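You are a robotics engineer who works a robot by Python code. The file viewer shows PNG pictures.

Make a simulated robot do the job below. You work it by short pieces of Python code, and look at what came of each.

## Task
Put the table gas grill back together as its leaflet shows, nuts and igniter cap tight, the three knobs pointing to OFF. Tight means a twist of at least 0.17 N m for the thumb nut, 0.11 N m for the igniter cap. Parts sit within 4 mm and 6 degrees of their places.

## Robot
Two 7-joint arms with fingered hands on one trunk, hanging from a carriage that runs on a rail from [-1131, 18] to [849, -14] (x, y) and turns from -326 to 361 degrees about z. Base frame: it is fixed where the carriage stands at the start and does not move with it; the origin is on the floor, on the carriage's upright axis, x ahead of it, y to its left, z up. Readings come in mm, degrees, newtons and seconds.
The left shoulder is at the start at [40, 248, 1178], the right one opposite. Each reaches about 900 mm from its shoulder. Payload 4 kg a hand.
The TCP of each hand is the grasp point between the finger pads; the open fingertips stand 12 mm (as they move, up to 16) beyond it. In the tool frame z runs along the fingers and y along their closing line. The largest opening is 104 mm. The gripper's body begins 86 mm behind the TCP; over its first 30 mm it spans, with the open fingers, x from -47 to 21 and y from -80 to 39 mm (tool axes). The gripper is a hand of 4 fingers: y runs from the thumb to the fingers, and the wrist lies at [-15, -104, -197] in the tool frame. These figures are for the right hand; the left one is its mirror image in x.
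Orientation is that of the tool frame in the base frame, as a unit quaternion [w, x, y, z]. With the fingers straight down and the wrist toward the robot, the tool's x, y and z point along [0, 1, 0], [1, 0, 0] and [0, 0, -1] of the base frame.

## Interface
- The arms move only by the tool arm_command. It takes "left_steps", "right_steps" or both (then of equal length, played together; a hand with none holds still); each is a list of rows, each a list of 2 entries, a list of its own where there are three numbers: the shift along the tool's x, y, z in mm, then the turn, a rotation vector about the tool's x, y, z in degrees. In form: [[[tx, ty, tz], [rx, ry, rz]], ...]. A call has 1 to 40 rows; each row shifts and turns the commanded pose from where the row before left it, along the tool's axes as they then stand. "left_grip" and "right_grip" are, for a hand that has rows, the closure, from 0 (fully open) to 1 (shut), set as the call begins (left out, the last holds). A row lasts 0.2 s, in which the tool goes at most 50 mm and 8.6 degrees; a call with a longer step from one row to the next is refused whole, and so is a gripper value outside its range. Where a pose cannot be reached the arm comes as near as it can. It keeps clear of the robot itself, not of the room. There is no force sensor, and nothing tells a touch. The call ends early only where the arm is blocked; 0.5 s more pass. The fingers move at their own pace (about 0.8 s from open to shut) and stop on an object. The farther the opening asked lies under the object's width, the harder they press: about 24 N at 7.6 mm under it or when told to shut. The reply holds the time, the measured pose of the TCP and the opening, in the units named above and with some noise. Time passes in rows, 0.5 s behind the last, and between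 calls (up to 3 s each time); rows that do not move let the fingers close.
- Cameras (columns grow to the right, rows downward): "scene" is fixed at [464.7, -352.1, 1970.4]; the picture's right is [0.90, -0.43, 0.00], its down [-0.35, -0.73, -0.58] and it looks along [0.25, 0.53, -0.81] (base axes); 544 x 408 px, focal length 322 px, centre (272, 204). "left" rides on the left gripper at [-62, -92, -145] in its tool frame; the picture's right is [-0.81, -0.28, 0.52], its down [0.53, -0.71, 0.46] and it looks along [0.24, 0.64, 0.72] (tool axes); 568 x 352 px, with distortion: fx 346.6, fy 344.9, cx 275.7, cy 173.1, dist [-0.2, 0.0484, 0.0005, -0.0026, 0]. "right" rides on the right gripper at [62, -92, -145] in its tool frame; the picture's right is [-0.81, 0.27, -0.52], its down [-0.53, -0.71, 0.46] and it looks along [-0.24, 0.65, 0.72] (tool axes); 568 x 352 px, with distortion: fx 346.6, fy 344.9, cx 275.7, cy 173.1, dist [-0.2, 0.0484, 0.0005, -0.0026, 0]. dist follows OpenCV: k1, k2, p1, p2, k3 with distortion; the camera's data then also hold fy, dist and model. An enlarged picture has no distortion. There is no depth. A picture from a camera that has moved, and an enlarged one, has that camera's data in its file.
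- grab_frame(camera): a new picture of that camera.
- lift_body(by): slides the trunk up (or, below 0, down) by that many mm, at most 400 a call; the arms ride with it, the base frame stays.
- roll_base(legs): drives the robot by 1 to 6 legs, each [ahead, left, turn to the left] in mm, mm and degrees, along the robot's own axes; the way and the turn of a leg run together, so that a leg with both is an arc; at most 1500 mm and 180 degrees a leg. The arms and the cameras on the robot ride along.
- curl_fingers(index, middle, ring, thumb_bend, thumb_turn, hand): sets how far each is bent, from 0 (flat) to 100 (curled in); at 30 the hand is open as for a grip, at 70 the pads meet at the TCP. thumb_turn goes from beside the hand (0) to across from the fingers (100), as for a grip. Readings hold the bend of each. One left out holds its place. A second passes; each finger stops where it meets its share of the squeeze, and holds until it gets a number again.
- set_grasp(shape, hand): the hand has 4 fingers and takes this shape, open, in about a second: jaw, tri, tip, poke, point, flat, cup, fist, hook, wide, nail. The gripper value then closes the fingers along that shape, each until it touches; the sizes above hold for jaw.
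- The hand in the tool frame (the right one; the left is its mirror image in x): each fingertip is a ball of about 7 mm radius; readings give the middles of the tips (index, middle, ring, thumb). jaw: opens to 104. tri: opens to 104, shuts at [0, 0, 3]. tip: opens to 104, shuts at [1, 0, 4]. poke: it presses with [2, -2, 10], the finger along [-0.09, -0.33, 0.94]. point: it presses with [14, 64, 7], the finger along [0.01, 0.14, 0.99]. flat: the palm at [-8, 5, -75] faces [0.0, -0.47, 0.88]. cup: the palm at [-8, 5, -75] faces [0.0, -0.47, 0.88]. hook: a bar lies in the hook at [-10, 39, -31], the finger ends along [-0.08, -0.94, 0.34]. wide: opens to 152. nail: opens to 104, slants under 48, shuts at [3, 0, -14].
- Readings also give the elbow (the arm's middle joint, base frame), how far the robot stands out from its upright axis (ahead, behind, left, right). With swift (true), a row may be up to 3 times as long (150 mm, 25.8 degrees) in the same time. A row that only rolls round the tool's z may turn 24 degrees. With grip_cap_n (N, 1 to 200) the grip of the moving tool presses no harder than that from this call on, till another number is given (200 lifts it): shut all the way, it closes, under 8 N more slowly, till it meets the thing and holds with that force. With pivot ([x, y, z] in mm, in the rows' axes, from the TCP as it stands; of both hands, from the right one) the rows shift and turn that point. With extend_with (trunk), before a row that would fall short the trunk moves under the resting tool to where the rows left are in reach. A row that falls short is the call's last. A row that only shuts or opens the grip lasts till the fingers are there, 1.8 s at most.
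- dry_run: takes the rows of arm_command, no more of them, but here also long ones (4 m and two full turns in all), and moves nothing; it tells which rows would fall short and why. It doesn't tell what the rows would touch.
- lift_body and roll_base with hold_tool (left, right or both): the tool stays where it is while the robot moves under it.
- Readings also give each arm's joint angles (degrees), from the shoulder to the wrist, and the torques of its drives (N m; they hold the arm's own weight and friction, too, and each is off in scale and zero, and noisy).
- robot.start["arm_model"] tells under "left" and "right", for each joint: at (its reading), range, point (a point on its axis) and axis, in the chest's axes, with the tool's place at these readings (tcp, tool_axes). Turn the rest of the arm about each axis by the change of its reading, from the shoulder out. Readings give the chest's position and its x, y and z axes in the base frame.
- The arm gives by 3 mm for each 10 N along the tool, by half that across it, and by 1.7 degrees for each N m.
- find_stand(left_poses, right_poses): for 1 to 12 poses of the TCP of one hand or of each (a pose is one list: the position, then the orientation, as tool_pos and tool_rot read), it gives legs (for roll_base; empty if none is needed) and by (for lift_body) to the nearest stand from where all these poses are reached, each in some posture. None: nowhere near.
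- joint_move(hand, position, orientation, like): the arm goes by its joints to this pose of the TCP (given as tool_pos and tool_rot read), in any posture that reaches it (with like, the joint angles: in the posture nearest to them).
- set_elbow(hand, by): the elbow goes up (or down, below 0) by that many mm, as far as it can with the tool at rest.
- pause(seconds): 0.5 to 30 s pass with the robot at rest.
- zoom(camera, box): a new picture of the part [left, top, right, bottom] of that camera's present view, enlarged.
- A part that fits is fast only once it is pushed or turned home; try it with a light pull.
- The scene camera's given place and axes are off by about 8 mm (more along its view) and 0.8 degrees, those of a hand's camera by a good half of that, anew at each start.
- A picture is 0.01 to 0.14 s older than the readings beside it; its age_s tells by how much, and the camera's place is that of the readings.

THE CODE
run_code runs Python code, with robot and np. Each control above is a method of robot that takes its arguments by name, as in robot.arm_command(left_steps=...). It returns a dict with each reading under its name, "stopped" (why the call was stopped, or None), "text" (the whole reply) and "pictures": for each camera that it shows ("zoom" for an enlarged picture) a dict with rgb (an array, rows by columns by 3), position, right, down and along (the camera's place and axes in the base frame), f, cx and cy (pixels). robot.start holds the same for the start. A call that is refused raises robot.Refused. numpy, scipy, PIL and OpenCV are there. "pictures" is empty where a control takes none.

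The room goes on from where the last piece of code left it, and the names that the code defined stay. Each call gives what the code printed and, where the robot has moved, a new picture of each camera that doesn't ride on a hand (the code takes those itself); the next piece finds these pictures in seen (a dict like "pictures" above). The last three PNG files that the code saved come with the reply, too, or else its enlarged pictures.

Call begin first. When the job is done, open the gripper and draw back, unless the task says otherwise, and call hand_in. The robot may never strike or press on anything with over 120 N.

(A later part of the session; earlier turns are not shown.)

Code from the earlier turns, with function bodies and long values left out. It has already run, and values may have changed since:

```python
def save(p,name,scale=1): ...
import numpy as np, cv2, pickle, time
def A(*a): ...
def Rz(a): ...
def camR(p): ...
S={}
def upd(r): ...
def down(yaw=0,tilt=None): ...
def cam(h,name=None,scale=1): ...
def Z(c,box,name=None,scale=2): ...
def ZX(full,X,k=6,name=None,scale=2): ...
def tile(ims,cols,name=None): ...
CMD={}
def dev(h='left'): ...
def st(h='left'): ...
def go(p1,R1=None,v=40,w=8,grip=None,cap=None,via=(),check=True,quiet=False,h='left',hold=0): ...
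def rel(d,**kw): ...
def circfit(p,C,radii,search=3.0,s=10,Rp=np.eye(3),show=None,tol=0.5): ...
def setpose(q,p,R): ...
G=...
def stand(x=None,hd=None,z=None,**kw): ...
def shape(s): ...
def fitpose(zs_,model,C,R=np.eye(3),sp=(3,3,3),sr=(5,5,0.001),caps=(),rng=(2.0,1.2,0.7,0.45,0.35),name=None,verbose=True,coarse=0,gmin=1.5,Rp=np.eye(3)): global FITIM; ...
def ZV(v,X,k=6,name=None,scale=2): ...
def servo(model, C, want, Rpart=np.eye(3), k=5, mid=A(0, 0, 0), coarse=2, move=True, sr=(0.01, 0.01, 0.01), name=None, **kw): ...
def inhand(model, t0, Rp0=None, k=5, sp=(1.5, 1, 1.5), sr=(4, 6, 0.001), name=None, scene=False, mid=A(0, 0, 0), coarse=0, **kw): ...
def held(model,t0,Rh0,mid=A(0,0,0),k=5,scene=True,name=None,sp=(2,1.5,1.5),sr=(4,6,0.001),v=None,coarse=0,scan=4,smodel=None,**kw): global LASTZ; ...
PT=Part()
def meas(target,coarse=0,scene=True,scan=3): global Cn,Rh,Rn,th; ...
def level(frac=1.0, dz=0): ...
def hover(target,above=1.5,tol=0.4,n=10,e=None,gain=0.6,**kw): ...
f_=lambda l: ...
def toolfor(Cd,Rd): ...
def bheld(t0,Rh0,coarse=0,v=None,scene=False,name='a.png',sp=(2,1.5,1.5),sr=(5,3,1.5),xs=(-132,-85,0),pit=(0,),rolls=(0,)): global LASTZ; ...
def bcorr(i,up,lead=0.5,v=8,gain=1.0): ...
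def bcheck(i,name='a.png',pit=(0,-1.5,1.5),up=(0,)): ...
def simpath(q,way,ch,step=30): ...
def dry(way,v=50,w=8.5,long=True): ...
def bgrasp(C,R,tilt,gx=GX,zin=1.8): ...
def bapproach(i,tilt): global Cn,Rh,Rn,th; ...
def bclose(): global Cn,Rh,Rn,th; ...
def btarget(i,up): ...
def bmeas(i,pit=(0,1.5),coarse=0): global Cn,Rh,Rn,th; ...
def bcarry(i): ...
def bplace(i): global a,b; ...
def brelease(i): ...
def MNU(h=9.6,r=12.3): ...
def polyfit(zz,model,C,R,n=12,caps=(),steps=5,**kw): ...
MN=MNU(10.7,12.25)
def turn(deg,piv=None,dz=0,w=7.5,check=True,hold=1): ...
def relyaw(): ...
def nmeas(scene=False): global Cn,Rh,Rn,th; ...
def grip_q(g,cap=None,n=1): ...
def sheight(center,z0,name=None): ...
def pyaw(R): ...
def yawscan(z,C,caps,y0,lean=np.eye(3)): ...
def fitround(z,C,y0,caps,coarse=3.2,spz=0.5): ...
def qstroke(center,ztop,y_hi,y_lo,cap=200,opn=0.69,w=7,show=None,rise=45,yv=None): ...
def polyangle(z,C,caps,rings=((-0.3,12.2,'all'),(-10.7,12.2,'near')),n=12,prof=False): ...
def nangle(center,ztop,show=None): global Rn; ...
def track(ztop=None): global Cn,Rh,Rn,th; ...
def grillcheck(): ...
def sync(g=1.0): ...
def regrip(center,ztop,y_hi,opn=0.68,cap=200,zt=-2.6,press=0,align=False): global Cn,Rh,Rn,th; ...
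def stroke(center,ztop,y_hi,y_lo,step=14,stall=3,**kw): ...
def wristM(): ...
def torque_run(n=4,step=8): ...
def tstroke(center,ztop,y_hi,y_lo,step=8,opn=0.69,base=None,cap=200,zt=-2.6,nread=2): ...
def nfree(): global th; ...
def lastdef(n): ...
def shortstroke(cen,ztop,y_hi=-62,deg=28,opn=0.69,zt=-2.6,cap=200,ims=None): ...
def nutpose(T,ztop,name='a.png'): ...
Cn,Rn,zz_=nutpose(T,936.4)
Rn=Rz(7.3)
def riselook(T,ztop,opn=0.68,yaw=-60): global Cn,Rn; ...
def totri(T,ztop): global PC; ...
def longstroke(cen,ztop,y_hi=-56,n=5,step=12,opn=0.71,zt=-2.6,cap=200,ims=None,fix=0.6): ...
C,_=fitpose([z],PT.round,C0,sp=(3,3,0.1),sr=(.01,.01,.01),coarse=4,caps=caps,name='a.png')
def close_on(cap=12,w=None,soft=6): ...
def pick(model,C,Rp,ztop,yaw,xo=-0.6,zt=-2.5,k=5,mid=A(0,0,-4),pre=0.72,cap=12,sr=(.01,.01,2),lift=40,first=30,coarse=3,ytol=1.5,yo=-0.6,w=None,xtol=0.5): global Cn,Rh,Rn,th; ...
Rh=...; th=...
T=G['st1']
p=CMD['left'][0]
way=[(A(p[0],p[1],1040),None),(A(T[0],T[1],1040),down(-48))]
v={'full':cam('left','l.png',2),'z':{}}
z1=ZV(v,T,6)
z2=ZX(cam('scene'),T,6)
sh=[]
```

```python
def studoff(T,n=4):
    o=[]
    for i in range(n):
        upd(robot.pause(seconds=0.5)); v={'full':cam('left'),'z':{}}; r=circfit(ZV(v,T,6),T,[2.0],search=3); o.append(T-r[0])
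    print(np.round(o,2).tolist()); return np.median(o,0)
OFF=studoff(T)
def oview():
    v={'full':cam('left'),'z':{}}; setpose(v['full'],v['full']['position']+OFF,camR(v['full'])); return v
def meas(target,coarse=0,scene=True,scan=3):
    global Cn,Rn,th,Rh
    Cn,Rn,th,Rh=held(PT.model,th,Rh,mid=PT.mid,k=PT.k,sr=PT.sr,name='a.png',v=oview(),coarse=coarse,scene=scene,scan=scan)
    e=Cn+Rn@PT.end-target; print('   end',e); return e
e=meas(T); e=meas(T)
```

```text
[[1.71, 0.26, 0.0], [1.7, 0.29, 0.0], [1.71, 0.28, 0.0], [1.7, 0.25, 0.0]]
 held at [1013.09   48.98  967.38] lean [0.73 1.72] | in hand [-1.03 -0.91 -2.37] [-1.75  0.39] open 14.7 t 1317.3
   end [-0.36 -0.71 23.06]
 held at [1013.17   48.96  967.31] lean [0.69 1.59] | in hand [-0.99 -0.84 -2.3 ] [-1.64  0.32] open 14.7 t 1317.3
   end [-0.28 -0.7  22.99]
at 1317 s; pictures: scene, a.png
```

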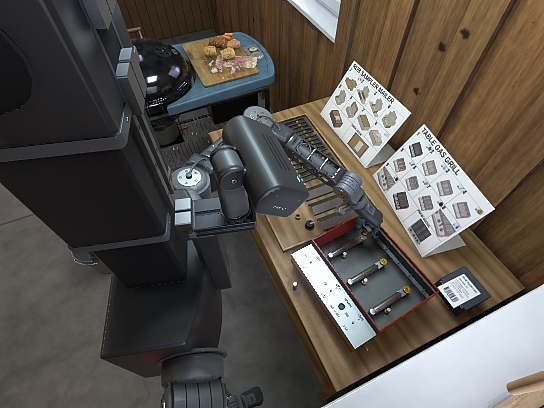

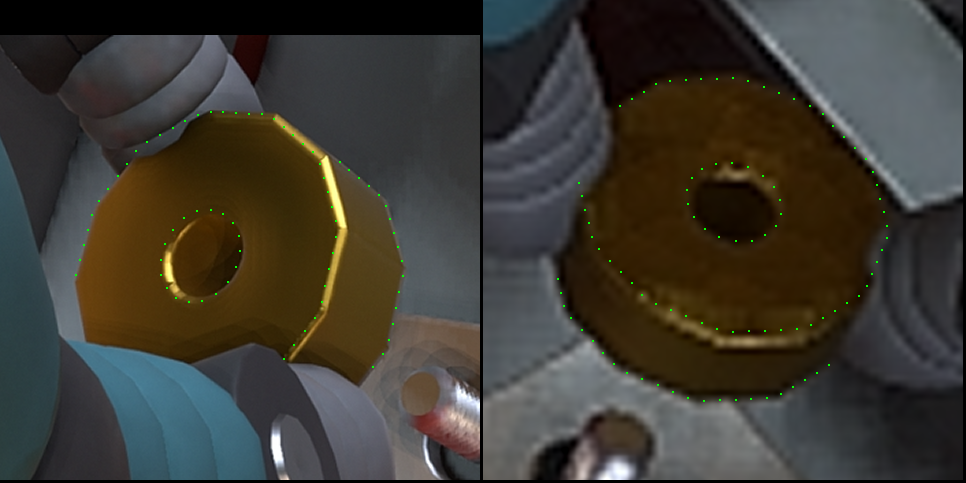

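```python
level(0.8); OFF=studoff(T,1)*0.5+OFF*0.25; e=meas(T); e=hover(T,above=2,tol=0.7,e=e); st()
```

```text
[[0.23, -0.07, 0.0]]
 held at [1013.15   49.    967.7 ] lean [0.5  0.27] | in hand [-0.77 -0.5  -1.61] [-1.82  0.36] open 14.7 t 1318.5
   end [-0.24 -0.32 23.36]
 held at [1012.14   48.78  946.96] lean [0.6  0.39] | in hand [-1.67 -2.03 -3.55] [-2.02  0.36] open 14.5 t 1320.2
   end [-1.28 -0.56  2.62]
 held at [1014.59   50.    945.52] lean [0.44 0.85] | in hand [-1.17 -1.2  -2.24] [-2.19  0.81] open 14.5 t 1321.0
   end [1.22 0.53 1.19]
 held at [1013.48   50.99  945.88] lean [0.24 1.34] | in hand [-1.2  -1.32 -2.43] [-2.39  1.34] open 14.5 t 1321.9
   end [0.16 1.4  1.55]
 held at [1013.54   49.84  945.91] lean [0.1  1.44] | in hand [-0.99 -0.95 -1.79] [-2.35  1.49] open 14.5 t 1322.8
   end [0.25 0.22 1.58]
pos [1014.6   50.4  944.2] yaw -47.9 tilt 1.4 dev [1.4 2.1 1.6] [-0.  -0.1  0.1] open 14.5 q [82, 55, -103, 96, 69, -36, 19] elb [758, 401, 1261]
at 1323 s; pictures: scene, a.png
```

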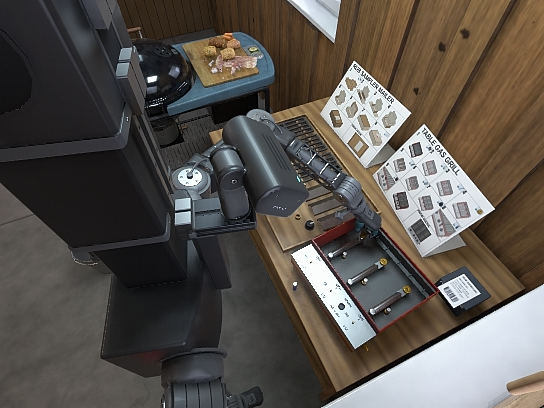

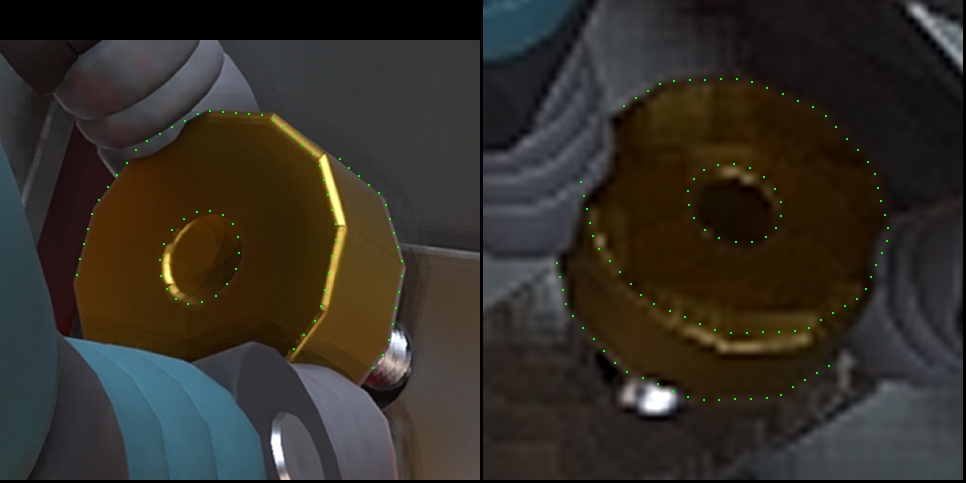

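```python
for i in range(4):
    rel((0,0,-3 if i<3 else -1.5),v=1.5,check=False,quiet=True,hold=1); e=meas(T); print('   dev',dev()[0].round(1),'cmd z %.1f'%CMD['left'][0][2])
    if np.linalg.norm(np.degrees(Rn[:2,2]))>4.5 or th[2]<-4: print('check'); break
```

```text
held at [1012.41   49.67  943.92] lean [0.34 1.62] | in hand [-1.19 -1.29 -2.31] [-2.66  1.45] open 14.5 t 1323.5
   end [-0.94  0.01 -0.41]
   dev [0.7 1.  2.1] cmd z 939.6
 held at [1013.19   49.44  939.83] lean [1.87 2.06] | in hand [-1.25 -1.46 -2.47] [-4.09  0.81] open 14.4 t 1324.3
   end [-0.57 -0.34 -4.48]
   dev [2.  0.4 1. ] cmd z 936.6
 held at [1013.26   50.2   936.43] lean [1.2  2.94] | in hand [-0.8  -1.08 -0.7 ] [-4.14  1.9 ] open 15.9 t 1325.1
   end [-0.32  0.19 -7.88]
   dev [1.3 0.8 1.8] cmd z 933.6
 held at [1013.15   50.2   936.52] lean [0.62 3.57] | in hand [-0.86 -1.18 -1.18] [-4.13  2.75] open 16.4 t 1325.6
   end [-0.28  0.02 -7.78]
   dev [1.3 0.8 2.9] cmd z 932.1
at 1326 s; pictures: scene, a.png
```

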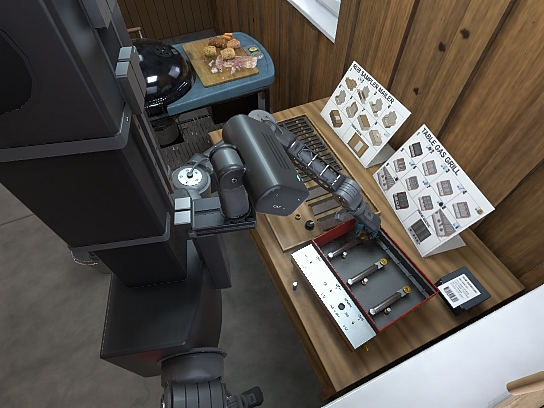

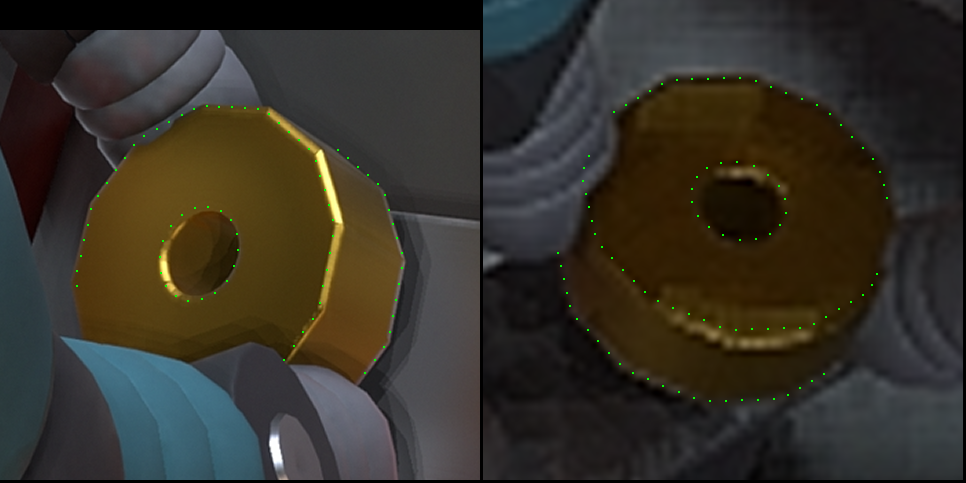

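```python
rel((0,0,1.5),check=False,quiet=True)
z_=riselook(T,936.4); print(z_); st()
```

```text
centre [ -0.59   0.06 937.41] lean [ 1.2  -0.47] angle 7.8 scene z 936.48
936.4777337655507
pos [1012.9   50.1  950.6] yaw -60.1 tilt 0.3 dev [-0.4  0.9  1.2] [-0.1 -0.3 -0.1] open 34.8 q [81, 55, -101, 92, 89, -35, -9] elb [756, 403, 1262]
at 1331 s; pictures: scene, a.png
```

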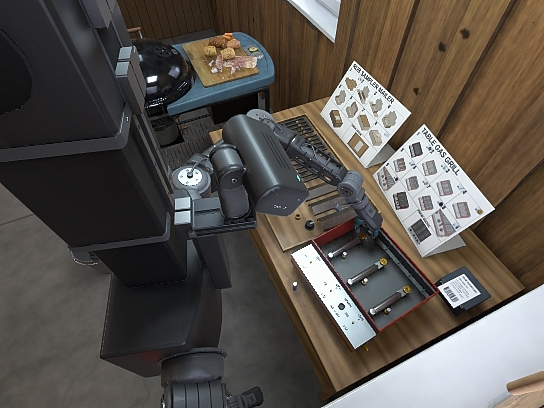

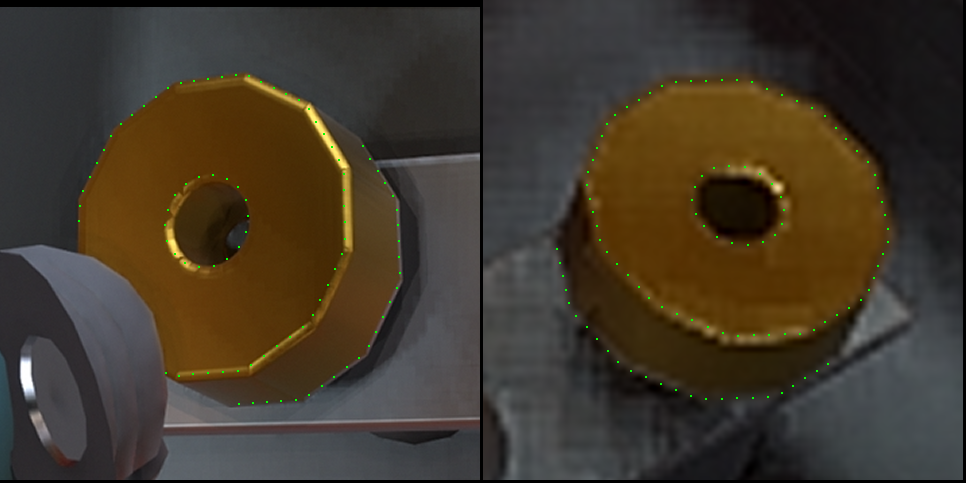

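```python
PC=A(-0.7,0.1,0); PT.total=0; zt0=936.4
for i in range(7):
    why,d=stroke(T,max(932.05,zt0+PT.total/360),-24,-131,step=15,opn=0.68,cap=11,align=False)
    if why=='STALL': break
    if S['left_elbow'][2]>1295: grip_q(0.68,n=2); upd(robot.set_elbow(hand='left',by=-45)); sync()
z_=riselook(T,max(932.05,zt0+PT.total/360)); print('expected',zt0+PT.total/360)
```

```text
from -24: -7(0.16,-0.8) -15(0.26,-0.2) -15(0.25,-0.2) -13(0.21,-1.1) -14(0.21,-0.7) -14(0.19,-1.0) -16(0.12,-0.9) | stroke -94 total -94 in hand [-0.16  0.18 -2.65] [-0.9  -1.51 -3.1 ] dev [ 1.1 -1.3 -0.7] 
from -24: -13(0.31,-1.4) -15(0.36,-1.0) -16(0.28,-1.0) -11(0.25,-1.1) -16(0.36,-2.4) -13(0.29,-1.7) -13(0.12,-2.2) | stroke -96 total -190 in hand [-1.41 -0.32 -2.74] [-2.2 -1.  -3.1] dev [-0.1 -2.3  0.1] 
from -24: -15(0.24,-0.7) -15(0.30,-0.3) -17(0.22,-0.3) -14(0.30,-0.2) -13(0.27,-0.7) -16(0.17,-0.8) -16(0.23,-1.1) | stroke -106 total -296 in hand [-0.85 -0.08 -3.3 ] [-1.08 -1.43 -3.2 ] dev [-1.3  0.4 -0.2] 
from -24: -12(0.25,-1.6) -15(0.21,-1.4) -15(0.35,-1.1) -15(0.31,-1.1) -14(0.23,-1.6) -16(0.04,-1.6) -13(0.13,-2.0) | stroke -100 total -396 in hand [-0.7   0.1  -2.32] [-1.98 -0.58 -2.16] dev [-0.4 -0.6  0.5] 
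from -24: -7(0.09,-1.6) -18(0.19,-1.0) -15(0.21,-0.7) -16(0.14,-0.2) -14(0.10,-1.1) -15(0.08,-1.1) -15(0.16,-0.8) | stroke -99 total -495 in hand [-0.52 -0.87 -2.99] [-0.76 -1.59 -3.  ] dev [-0.9 -0.7 -0.4] 
from -24: -4(0.23,-1.5) -15(0.23,-1.4) -15(0.19,-1.0) -14(0.17,-1.0) -15(0.08,-1.3) -15(0.05,-1.2) -14(0.12,-1.2) | stroke -94 total -589 in hand [-1.13 -1.06 -2.61] [-1.21 -1.35 -2.36] dev [ 0.2 -1.6  0.2] 
from -24: -13(0.26,-1.8) -16(0.26,-1.8) -14(0.31,-2.1) -15(0.21,-2.0) -14(0.26,-2.0) -15(0.22,-1.8) -15(0.32,-2.1) | stroke -101 total -690 in hand [-1.32 -0.95 -2.11] [-2.06 -1.38 -2.04] dev [-0.3 -1.2  1.1] 
centre [ -1.63   0.12 935.13] lean [ 2.2  -0.89] angle 3.3 scene z 934.64
expected 934.4845365787219
at 1440 s; pictures: scene, a.png
```

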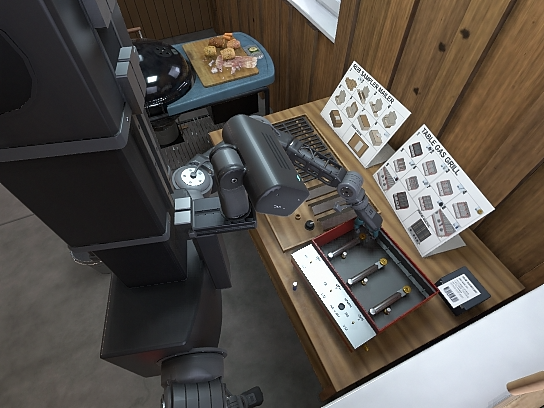

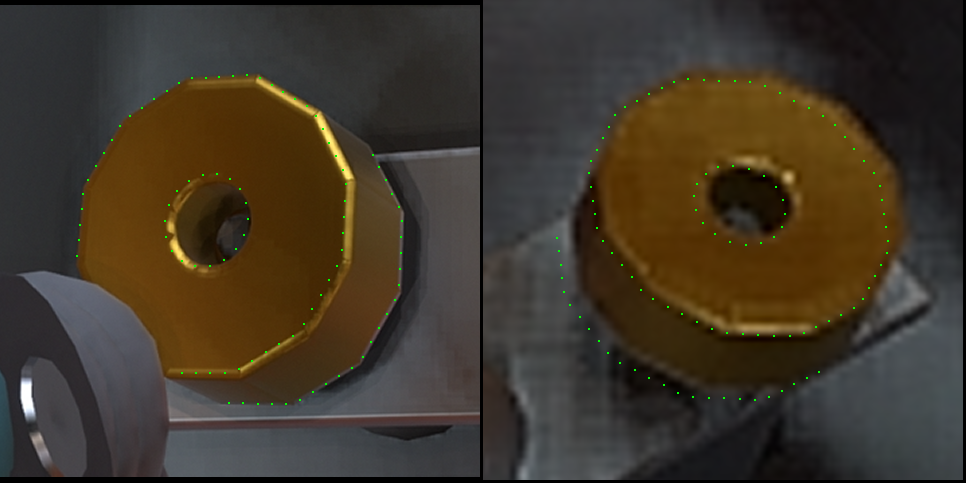

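```python
for i in range(10):
    why,d=stroke(T,max(932.05,zt0+PT.total/360),-24,-131,step=15,opn=0.68,cap=11,align=False)
    if why=='STALL' or (why and PT.total<-1350): break
    if S['left_elbow'][2]>1295: grip_q(0.68,n=2); upd(robot.set_elbow(hand='left',by=-45)); sync()
z_=riselook(T,max(932.05,zt0+PT.total/360)); print('expected',zt0+PT.total/360)
```

```text
from -24: -15(0.20,-0.9) -13(0.25,-1.4) -14(0.11,-1.7) -15(0.19,-1.7) -15(0.15,-1.7) -15(0.08,-1.7) -16(0.12,-1.7) | stroke -105 total -794 in hand [-0.91 -0.9  -2.6 ] [-1.75 -0.67 -2.46] dev [ 0.  -1.1  0. ] 
from -24: -8(0.18,-1.2) -16(0.22,-1.0) -16(0.23,-0.3) -14(0.21,-0.4) -14(0.12,-0.9) -17(0.08,-0.5) -14(0.06,-0.8) | stroke -99 total -894 in hand [-0.63 -1.07 -3.06] [-0.79 -1.53 -3.59] dev [ 0.7 -2.  -1. ] 
from -24: -5(0.20,-1.2) -17(0.14,-1.2) -15(0.19,-0.6) -17(0.13,-0.4) -15(0.19,-0.4) -13(0.08,-0.6) -14(0.16,-0.8) | stroke -96 total -989 in hand [-0.72 -0.29 -2.62] [-0.82 -0.5  -2.55] dev [ 0.7 -1.   0.1] 
from -24: -7(0.28,-3.5) 1(0.60,-7.9) | stroke -6 total -995 in hand [-2.3   0.03 -3.16] [-7.86 -0.04 -2.67] dev [5.6 5.  0.5] OFFCENTRE
from -24: -5(0.27,-1.2) -14(0.23,-1.1) -16(0.18,-0.9) -16(0.24,-0.9) -16(0.16,-1.0) -14(0.17,-1.0) -12(0.11,-1.9) | stroke -92 total -1087 in hand [-1.27 -0.05 -2.71] [-1.87 -0.7  -2.46] dev [ 1.  -0.6  0.5] 
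from -24: -4(0.26,-3.4) -8(0.64,-8.3) | stroke -11 total -1099 in hand [-0.99 -0.2  -1.98] [-8.27  0.19 -1.83] dev [7.2 5.  1.3] OFFCENTRE
from -24: -5(0.11,-1.6) -15(0.23,-0.4) -15(0.15,-0.4) -14(0.19,-0.4) -15(0.17,-0.4) -15(0.18,-1.0) -15(0.22,-0.9) | stroke -93 total -1192 in hand [-1.48  0.27 -2.95] [-0.85 -0.45 -3.1 ] dev [ 1.   0.9 -0.8] 
from -24: -3(0.23,-1.4) -16(0.23,-1.8) -15(0.13,-1.4) -12(0.15,-1.4) -15(0.18,-1.6) -14(0.13,-1.6) -15(0.11,-0.8) | stroke -91 total -1282 in hand [-1.59  0.   -2.71] [-0.83  0.85 -1.36] dev [0.2 1.1 0.8] 
from -24: -2(0.33,-3.8) -19(0.36,-0.4) -12(0.21,-0.4) -15(0.31,0.0) -13(0.21,-0.6) -14(0.29,0.3) -14(0.12,-0.6) | stroke -89 total -1372 in hand [-1.18  0.55 -1.51] [-0.6  -1.83 -2.5 ] dev [ 1.5 -1.4 -1.6] 
from -24: -1(0.22,-2.5) -15(0.26,-2.0) -16(0.34,-1.3) -13(0.10,-1.3) -8(0.12,-1.5) -11(0.00,-0.8) -8(0.08,-1.3) | stroke -72 total -1444 in hand [-1.07  1.04 -2.57] [-1.3   0.2  -2.97] dev [ 1.1 -0.1 -0.1] 
centre [ -0.53  -0.05 933.4 ] lean [ 0.29 -2.4 ] angle 26.9 scene z 932.44
expected 932.3896979943694
at 1576 s; pictures: scene, a.png
```

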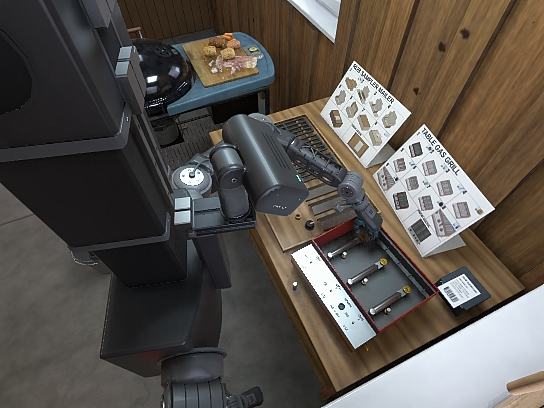

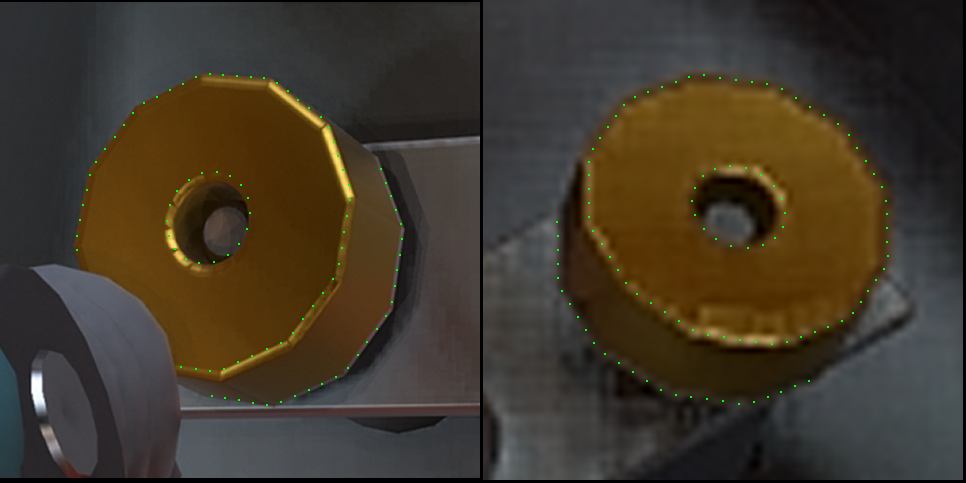

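```python
totri(T,932.3)
ims=[]
for i in range(4): longstroke(T,932.2,ims=ims,opn=0.70)
tile([cv2.resize(i,(220,220)) for i in ims],6,'a.png'); st()
```

```text
28.3 [[-9.5, 22.3, 4.5], [8.3, 22.2, 3.7], [24.2, -6.3, -55.1], [0.1, -22.7, 2.5]]
pos [1015.    48.7  945.1] yaw -62.1 tilt 0.4 dev [ 1.7 -0.5 -0.2] [ 0.2 -0.3 -0.1] open 28.3 q [75, 55, -94, 91, 89, -38, -13] elb [756, 400, 1244]
-0.6[M-0.30 o15.9 x-0.7 th-1.6 r0.4] -0.6[M-0.10 o14.2 x-0.5 th-3.5 r-0.0] -2.7[M-0.05 o14.2 x-0.5 th-4.1 r0.4] -2.8[M0.23 o14.6 x-0.5 th-4.8 r0.7] -0.8[M0.34 o14.6 x-1.2 th-7.8 r1.3] sum -7.5 angle 19.0
-0.0[M-0.15 o15.3 x-1.3 th-2.0 r-0.1] 0.0[M-0.14 o15.0 x0.6 th-2.9 r0.2] -2.6[M0.03 o14.7 x-0.8 th-3.6 r0.6] -5.8[M0.02 o15.8 x0.6 th-3.6 r0.3] -2.7[M0.50 o15.1 x-0.4 th-4.6 r1.2] sum -11.1 angle 8.4
-0.2[M-0.17 o16.4 x-0.0 th-3.3 r0.1] -0.4[M0.03 o15.5 x0.6 th-5.5 r0.2] -0.2[M0.05 o15.5 x0.4 th1.2 r0.4] -2.0[M0.17 o15.5 x-1.4 th-1.7 r0.4] 0.1[M-0.05 o13.2 x-0.7 th13.4 r0.5] sum -2.6 angle 6.3
-0.7[M-0.15 o13.6 x0.8 th-1.9 r-0.1] -0.5[M0.00 o13.0 x2.1 th-3.1 r0.1] 0.4[M0.05 o12.2 x0.0 th2.3 r0.5] -0.3[M0.17 o12.5 x-1.3 th-0.6 r0.4] 1.0[M0.14 o6.3 x-1.0 th11.8 r0.3] sum -0.2 angle 6.4
pos [1013.9   50.6  929. ] yaw -116.0 tilt 0.1 dev [ 0.8  1.6 -0.6] [ 0.   0.1 -0. ] open 34.8 q [72, 39, -88, 60, 121, -71, -89] elb [790, 326, 1218]
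at 1630 s; pictures: scene, a.png
```

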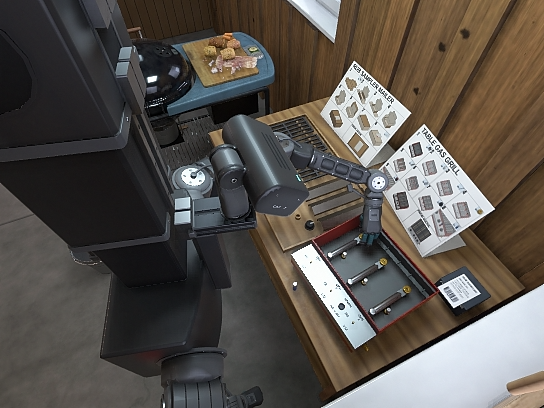

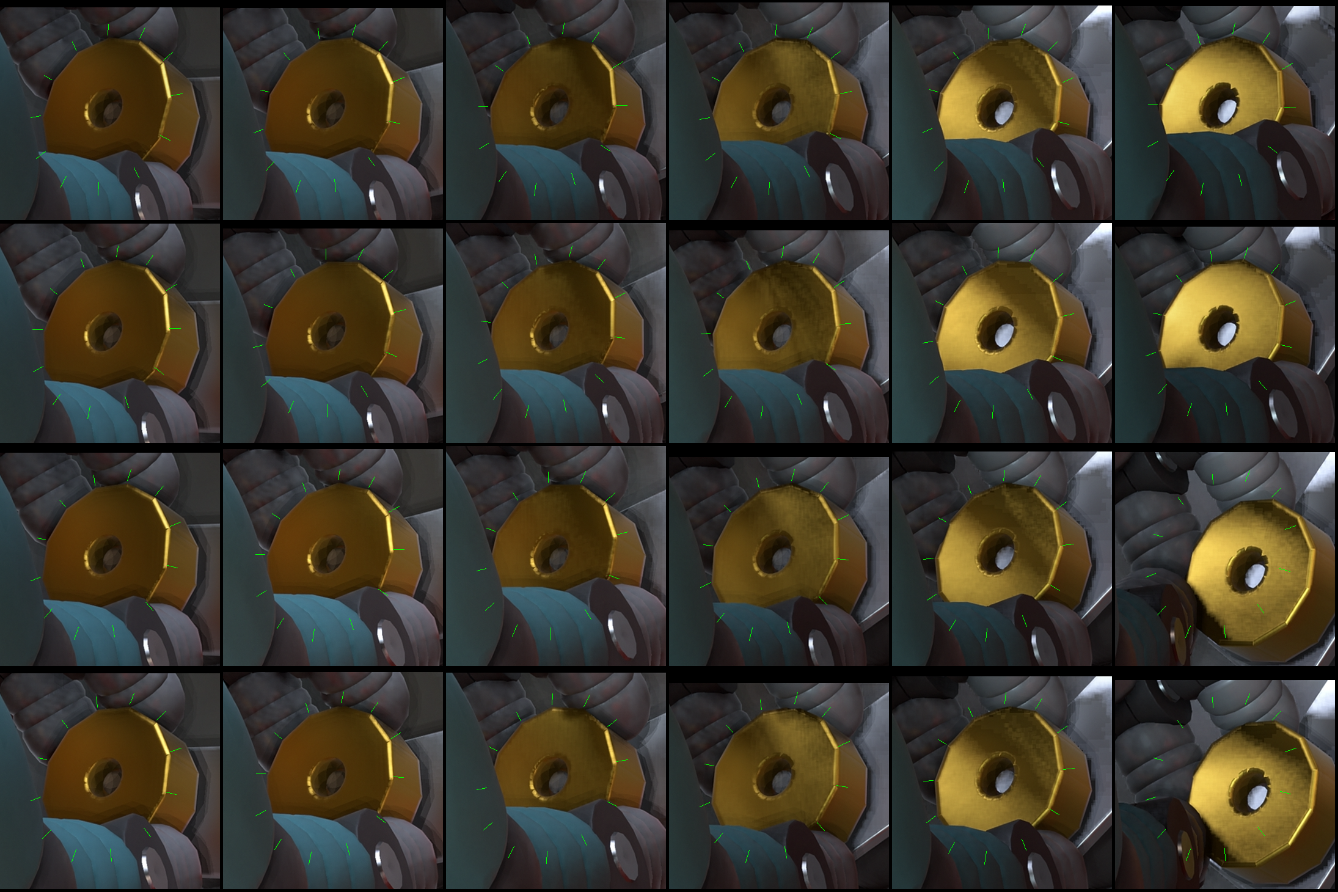

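```python
ims=[]
upd(robot.set_elbow(hand='left',by=25)); sync()
for yh in (-52,-60,-67):
    longstroke(T,932.2,y_hi=yh,n=5,step=8 if yh<-62 else 9,ims=ims,opn=0.70,zt=-2.0)
tile([cv2.resize(i,(220,220)) for i in ims],6,'a.png'); st()
```

```text
-0.7[M-0.09 o17.2 x-1.5 th0.5 r-0.1] -0.5[M-0.09 o17.3 x-2.3 th-2.2 r-0.1] -5.6[M-0.06 o15.9 x-2.6 th-2.2 r-0.1] -7.8[M0.03 o15.4 x-2.0 th-2.2 r-0.1] -8.6[M0.04 o15.4 x-2.0 th-0.1 r0.0] sum -23.2 angle 9.0
-0.1[M-0.17 o15.4 x0.5 th-2.3 r-0.3] -0.7[M-0.09 o15.3 x1.2 th-3.6 r0.1] -5.4[M0.07 o15.5 x1.2 th-3.6 r0.2] -9.0[M0.20 o15.5 x1.6 th-2.0 r0.4] -9.3[M0.32 o15.2 x1.0 th-2.0 r0.5] sum -24.4 angle 15.0
-0.4[M-0.23 o14.0 x-1.4 th-1.6 r-0.2] -0.0[M-0.16 o13.5 x-0.9 th-2.9 r-0.2] 0.2[M-0.13 o13.2 x-0.9 th-4.1 r0.1] -5.3[M0.21 o12.8 x-1.8 th-4.1 r0.5] -2.3[M0.34 o12.2 x-2.3 th-4.1 r0.8] sum -7.8 angle 7.8
pos [1012.1   48.5  929.7] yaw -106.9 tilt 0.2 dev [-2.  -0.7 -0.5] [-0.1 -0.1  0.1] open 32.8 q [78, 43, -99, 66, 128, -60, -83] elb [786, 339, 1245]
at 1665 s; pictures: scene, a.png
```

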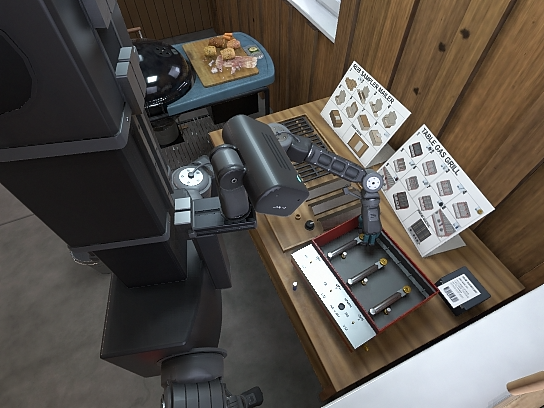

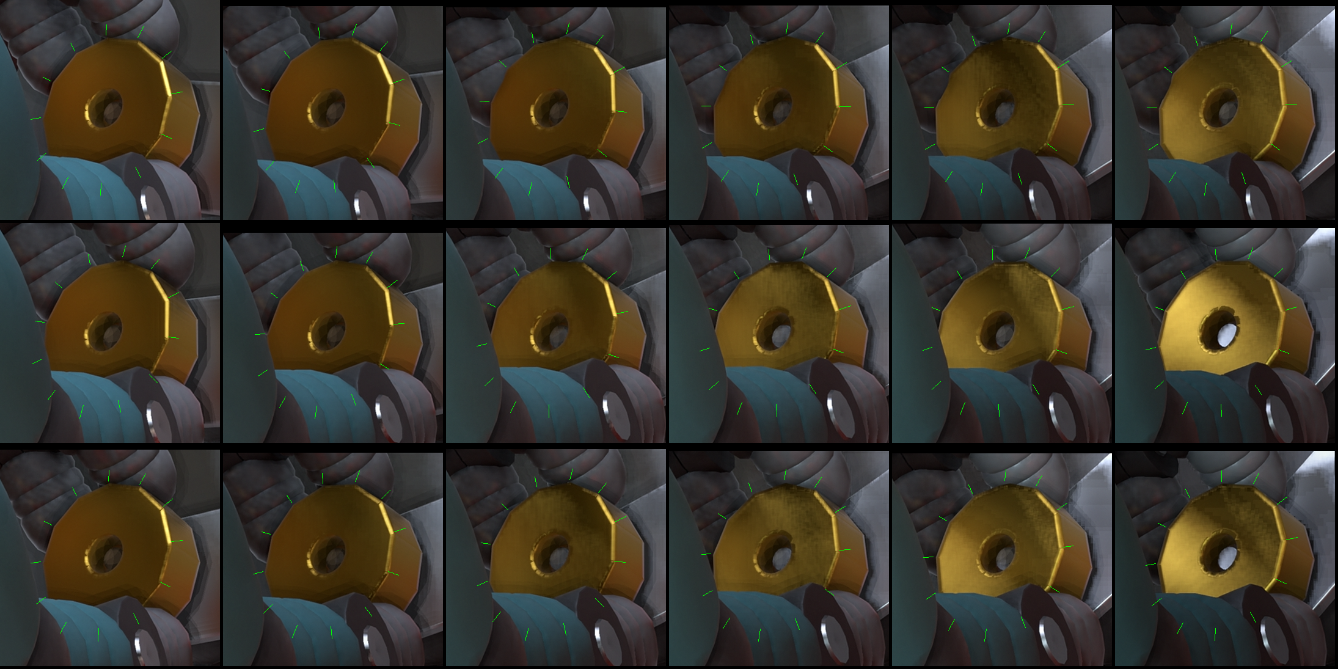

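```python
def baseline(T,ztop,y_hi=-55,n=5,step=9):
    sync(); p=A(T[0],T[1],ztop)
    go(p+A(0,0,16),None,v=8,quiet=True); go(p+A(0,0,16),down(y_hi),quiet=True,hold=1)
    piv=CMD['left'][0].copy(); out=[]
    for i in range(n):
        turn(-step,piv=piv,w=6.1,check=False,hold=0); m=[wristM()]; upd(robot.pause(seconds=0.5)); m.append(wristM())
        out.append('[M%.2f %.2f r%.1f]'%(m[0],m[1],dev()[1][2]))
    print('baseline',' '.join(out)); sync()
baseline(T,932.1)
ims=[]
for yh in (-54,-57,-54):
    longstroke(T,932.1,y_hi=yh,n=5,step=9,ims=ims,opn=0.70,zt=-1.2)
tile([cv2.resize(i,(220,220)) for i in ims],6,'a.png'); st()
```

```text
baseline [M-0.22 -0.32 r0.1] [M-0.19 -0.27 r-0.2] [M-0.20 -0.25 r0.1] [M-0.19 -0.26 r0.2] [M-0.08 -0.19 r-0.2]
0.3[M-0.19 o12.6 x1.1 th-2.4 r0.3] -0.5[M-0.00 o12.1 x0.8 th-3.9 r0.3] -4.0[M0.06 o12.1 x1.7 th-3.9 r0.6] -8.2[M0.14 o12.0 x2.1 th-1.9 r0.8] -8.7[M0.20 o11.4 x2.1 th-1.9 r0.6] sum -21.2 angle 17.2
0.5[M-0.17 o15.4 x-0.5 th-1.6 r0.2] -1.2[M-0.10 o13.5 x-0.5 th-3.4 r0.2] 0.2[M0.04 o13.4 x-1.1 th-5.5 r0.4] -7.3[M0.14 o13.4 x-1.6 th-5.5 r0.5] -9.2[M0.17 o13.3 x-2.3 th-5.0 r0.6] sum -17.0 angle 1.0
-1.4[M0.03 o12.8 x-1.0 th-1.2 r0.4] -0.0[M0.04 o12.7 x-2.4 th0.2 r0.3] 0.6[M0.09 o12.8 x-2.8 th-1.6 r0.5] 0.2[M0.14 o12.0 x-2.7 th-2.7 r0.5] -1.5[M0.23 o11.5 x-3.2 th-4.5 r0.6] sum -2.1 angle 29.0
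pos [1012.6   49.7  930.2] yaw -98.8 tilt 0.1 dev [-1.   0.1 -0.4] [ 0.1 -0.   0.2] open 33.5 q [79, 46, -100, 71, 126, -54, -74] elb [782, 357, 1248]
at 1708 s; pictures: scene, a.png
```

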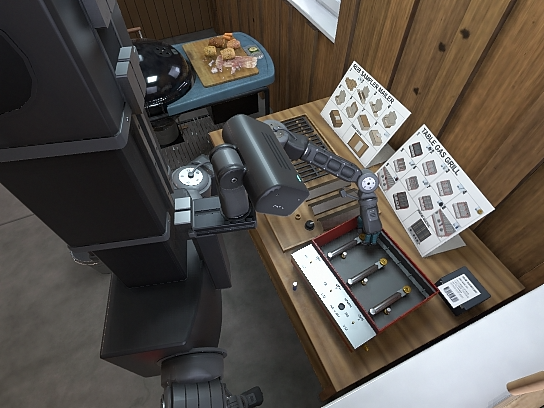

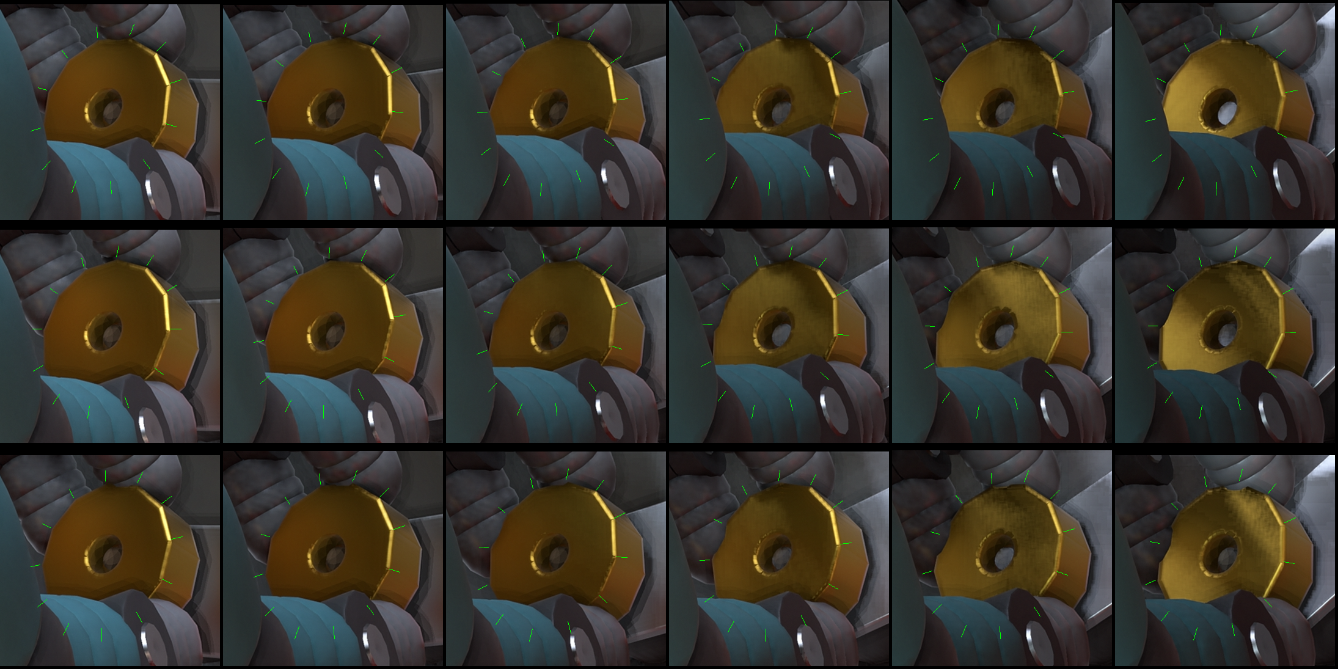

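```python
def hop(T,ztop):
    sync(); p=A(T[0],T[1],ztop); c=CMD['left'][0]
    go(p+A(0,0,45),down(-56),via=[(c+A(0,0,18),None,8),(A(c[0],c[1],ztop+45),None)],v=30,hold=2,quiet=True)
    if abs(1255-S['left_elbow'][2])>25: upd(robot.set_elbow(hand='left',by=float(np.clip(1255-S['left_elbow'][2],-60,30))))
    sync(); go(p+A(0,0,16),v=10,hold=2,quiet=True); sync(); go(p+A(0,0,13),v=10,hold=1)
T=G['st2']; hop(T,932.0)
ims=[]
for yh in (-54,-57,-54,-56):
    d=longstroke(T,931.9,y_hi=yh,n=5,step=9,ims=ims,opn=0.70,zt=-1.2)
    if d>-4 and yh!=-54: break
tile([cv2.resize(i,(220,220)) for i in ims],6,'a.png'); st()
```

```text
pos [1021.1  -67.9  943.4] yaw -56.0 tilt 0.3 dev [-1.2 -1.5 -1.6] [ 0.1  0.  -0.1] open 33.1 q [83, 37, -104, 83, 78, -34, 13] elb [797, 314, 1259]
-0.4[M-0.22 o16.6 x-1.2 th-0.4 r-0.0] -0.2[M0.09 o15.8 x-2.1 th-2.7 r0.1] -0.1[M0.00 o14.1 x-1.7 th-3.1 r0.4] -0.1[M0.28 o14.0 x-2.5 th-3.0 r0.5] -7.8[M0.23 o13.3 x-2.4 th-3.5 r0.4] sum -8.6 angle 0.1
-0.4[M-0.21 o16.7 x-1.1 th-0.6 r0.1] -0.2[M-0.13 o14.0 x-2.7 th-1.8 r0.4] -0.1[M0.07 o15.0 x-2.7 th-3.2 r0.7] -0.4[M0.09 o14.4 x-2.8 th-3.2 r0.6] -1.6[M-0.01 o10.0 x0.0 th13.0 r0.6] sum -2.8 angle 28.0
pos [1021.5  -67.8  931.8] yaw -101.7 tilt 0.2 dev [-0.7 -1.1  1.1] [-0.1 -0.1  0.3] open 32.8 q [73, 28, -88, 57, 116, -59, -69] elb [803, 261, 1214]
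at 1735 s; pictures: scene, a.png
```

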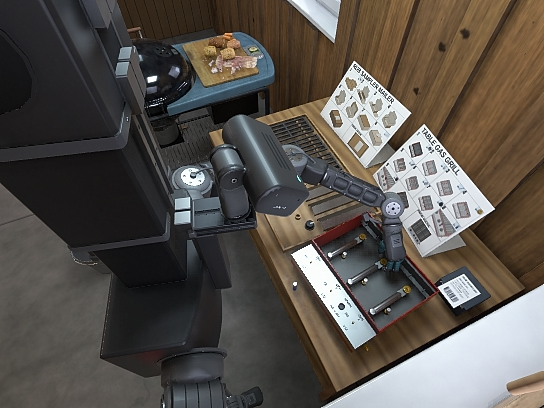

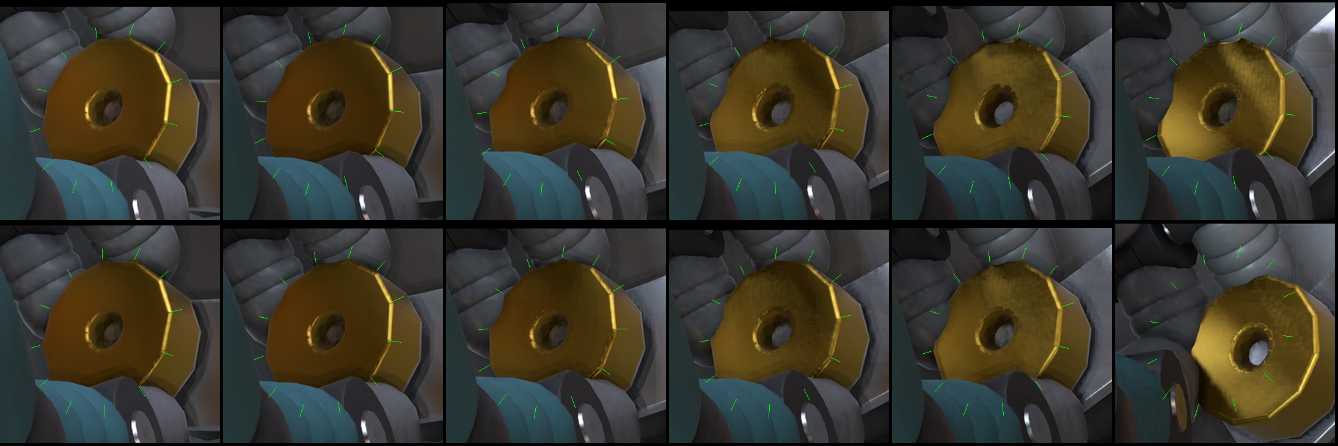

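```python
sync(); c=CMD['left'][0]; go(c+A(0,0,110),down(-60),via=[(c+A(0,0,20),None,8)],v=25,quiet=True)
stand(x=431); stand(hd=-21)
T=G['st3']; p=A(T[0],T[1],932.1)
go(p+A(0,0,110),down(-56),v=30,quiet=True); grip_q(0.71,n=2); go(p+A(0,0,30),v=20,quiet=True,hold=1); hop(T,932.1)
ims=[]
for i,yh in enumerate((-54,-57,-54,-56,-55)):
    d=longstroke(T,932.1,y_hi=yh,n=5,step=9,ims=ims,opn=0.71,zt=-1.2)
    if d>-4 and i>0: break
tile([cv2.resize(i,(220,220)) for i in ims],6,'a.png'); st()
```

```text
base [436.0, -10.1, -16.2] [435.9, -7.2, 1303.1]
pos [1077.6  -65.7 1041.2] yaw -59.9 tilt 0.3 dev [-0.5  0.5 -0.4] [-0. -0.  0.] open 31.7 q [92, 40, -102, 87, 89, -42, 4] elb [854, 322, 1305]
base [435.3, -8.3, -20.9] [435.9, -7.3, 1303.1]
pos [1071.  -120.5 1041. ] yaw -64.7 tilt 0.3 dev [ 0.3  0.3 -0.8] [-0.1 -0.  -0. ] open 31.7 q [92, 40, -102, 87, 89, -42, 4] elb [880, 282, 1304]
pos [1029.2 -181.4  945.5] yaw -55.9 tilt 0.2 dev [-2.1  0.6  0.4] [ 0.1 -0.  -0. ] open 30.2 q [79, 31, -99, 85, 62, -41, 33] elb [881, 237, 1239]
-0.1[M-0.17 o16.4 x-1.2 th-1.7 r-0.3] 0.5[M-0.07 o13.7 x-1.5 th-3.5 r-0.2] -0.8[M0.00 o13.6 x-1.8 th-3.7 r0.1] -1.6[M0.26 o13.2 x-2.6 th-3.7 r0.3] -9.3[M0.30 o13.0 x-1.8 th-3.7 r0.2] sum -11.3 angle 26.8
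-0.9[M-0.00 o14.8 x-0.6 th-3.6 r0.2] -1.2[M0.05 o15.1 x-1.6 th-3.9 r0.3] -0.2[M0.06 o14.2 x-3.2 th0.3 r0.3] 0.3[M0.21 o14.6 x-3.6 th-2.3 r0.7] OFF sum -2.0 angle 25.0
pos [1032.2 -182.3  930.6] yaw -93.0 tilt 0.0 dev [ 0.9  0.  -0.3] [-0.  0.  0.] open 31.2 q [73, 27, -91, 68, 103, -46, -41] elb [875, 214, 1214]
at 1768 s; pictures: scene, a.png
```

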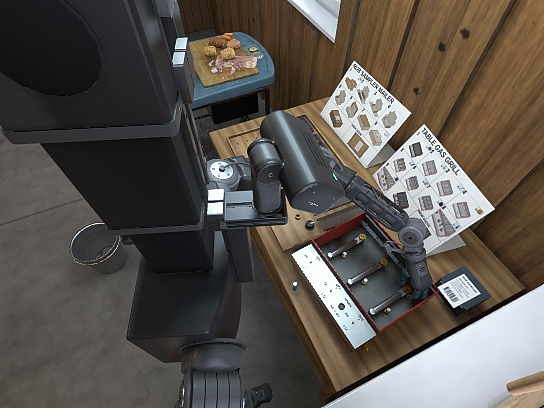

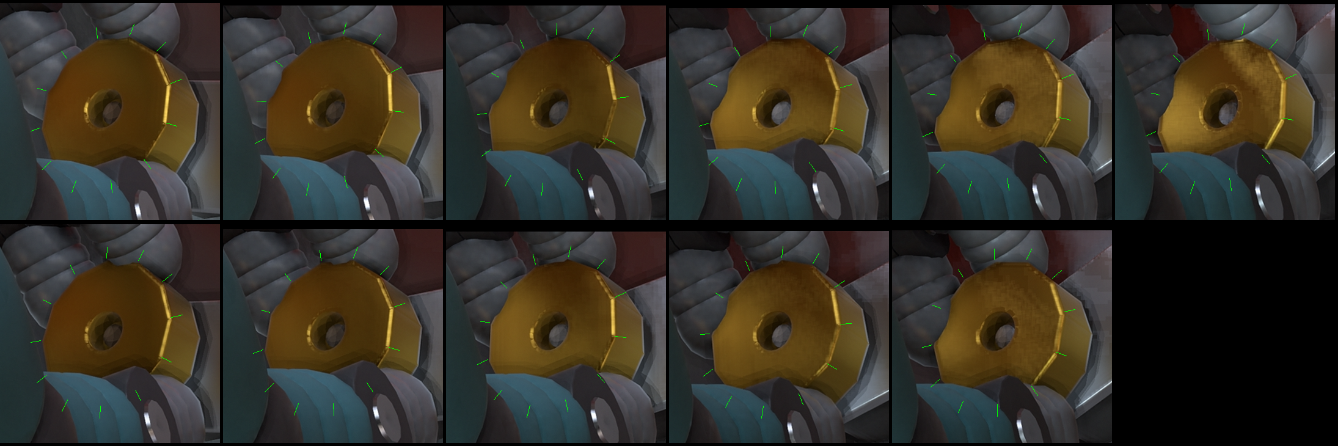

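```python
sync(); c=CMD['left'][0]; go(c+A(0,0,130),down(-70),via=[(c+A(0,0,20),None,8)],v=25,quiet=True)
shape('jaw'); grip_q(0.3,n=3)
go(A(950,330,1080),down(-80),v=40,hold=1)
sc=cam('scene'); grillcheck()
a=Z('scene',[295,205,445,340]); save(a,'a.png',2)
b=Z('scene',[372,125,462,200]); b2=Z('scene',[400,160,497,235]); b3=Z('scene',[380,180,480,260])
tile([cv2.resize(x['rgb'],None,fx=1.4,fy=1.4,interpolation=cv2.INTER_CUBIC) for x in (b,b2,b3)],2,'b.png')
l=cam('left','l.png',2)
```

```text
pos [ 952.2  329.6 1081.4] yaw -80.1 tilt 0.3 dev [ 2.2 -0.4  1.4] [ 0.1  0.2 -0.1] open 73.8 q [91, 108, -95, 108, 122, -70, -66] elb [614, 533, 1296]
grill shift {'ign': [0.05, 0.5], 'st1': [0.04, 0.61], 'st3': [0.25, 0.41], 'k1': [0.08, -0.19], 'k3': [0.53, 0.26]}
at 1776 s; pictures: scene, a.png, b.png, l.png
```

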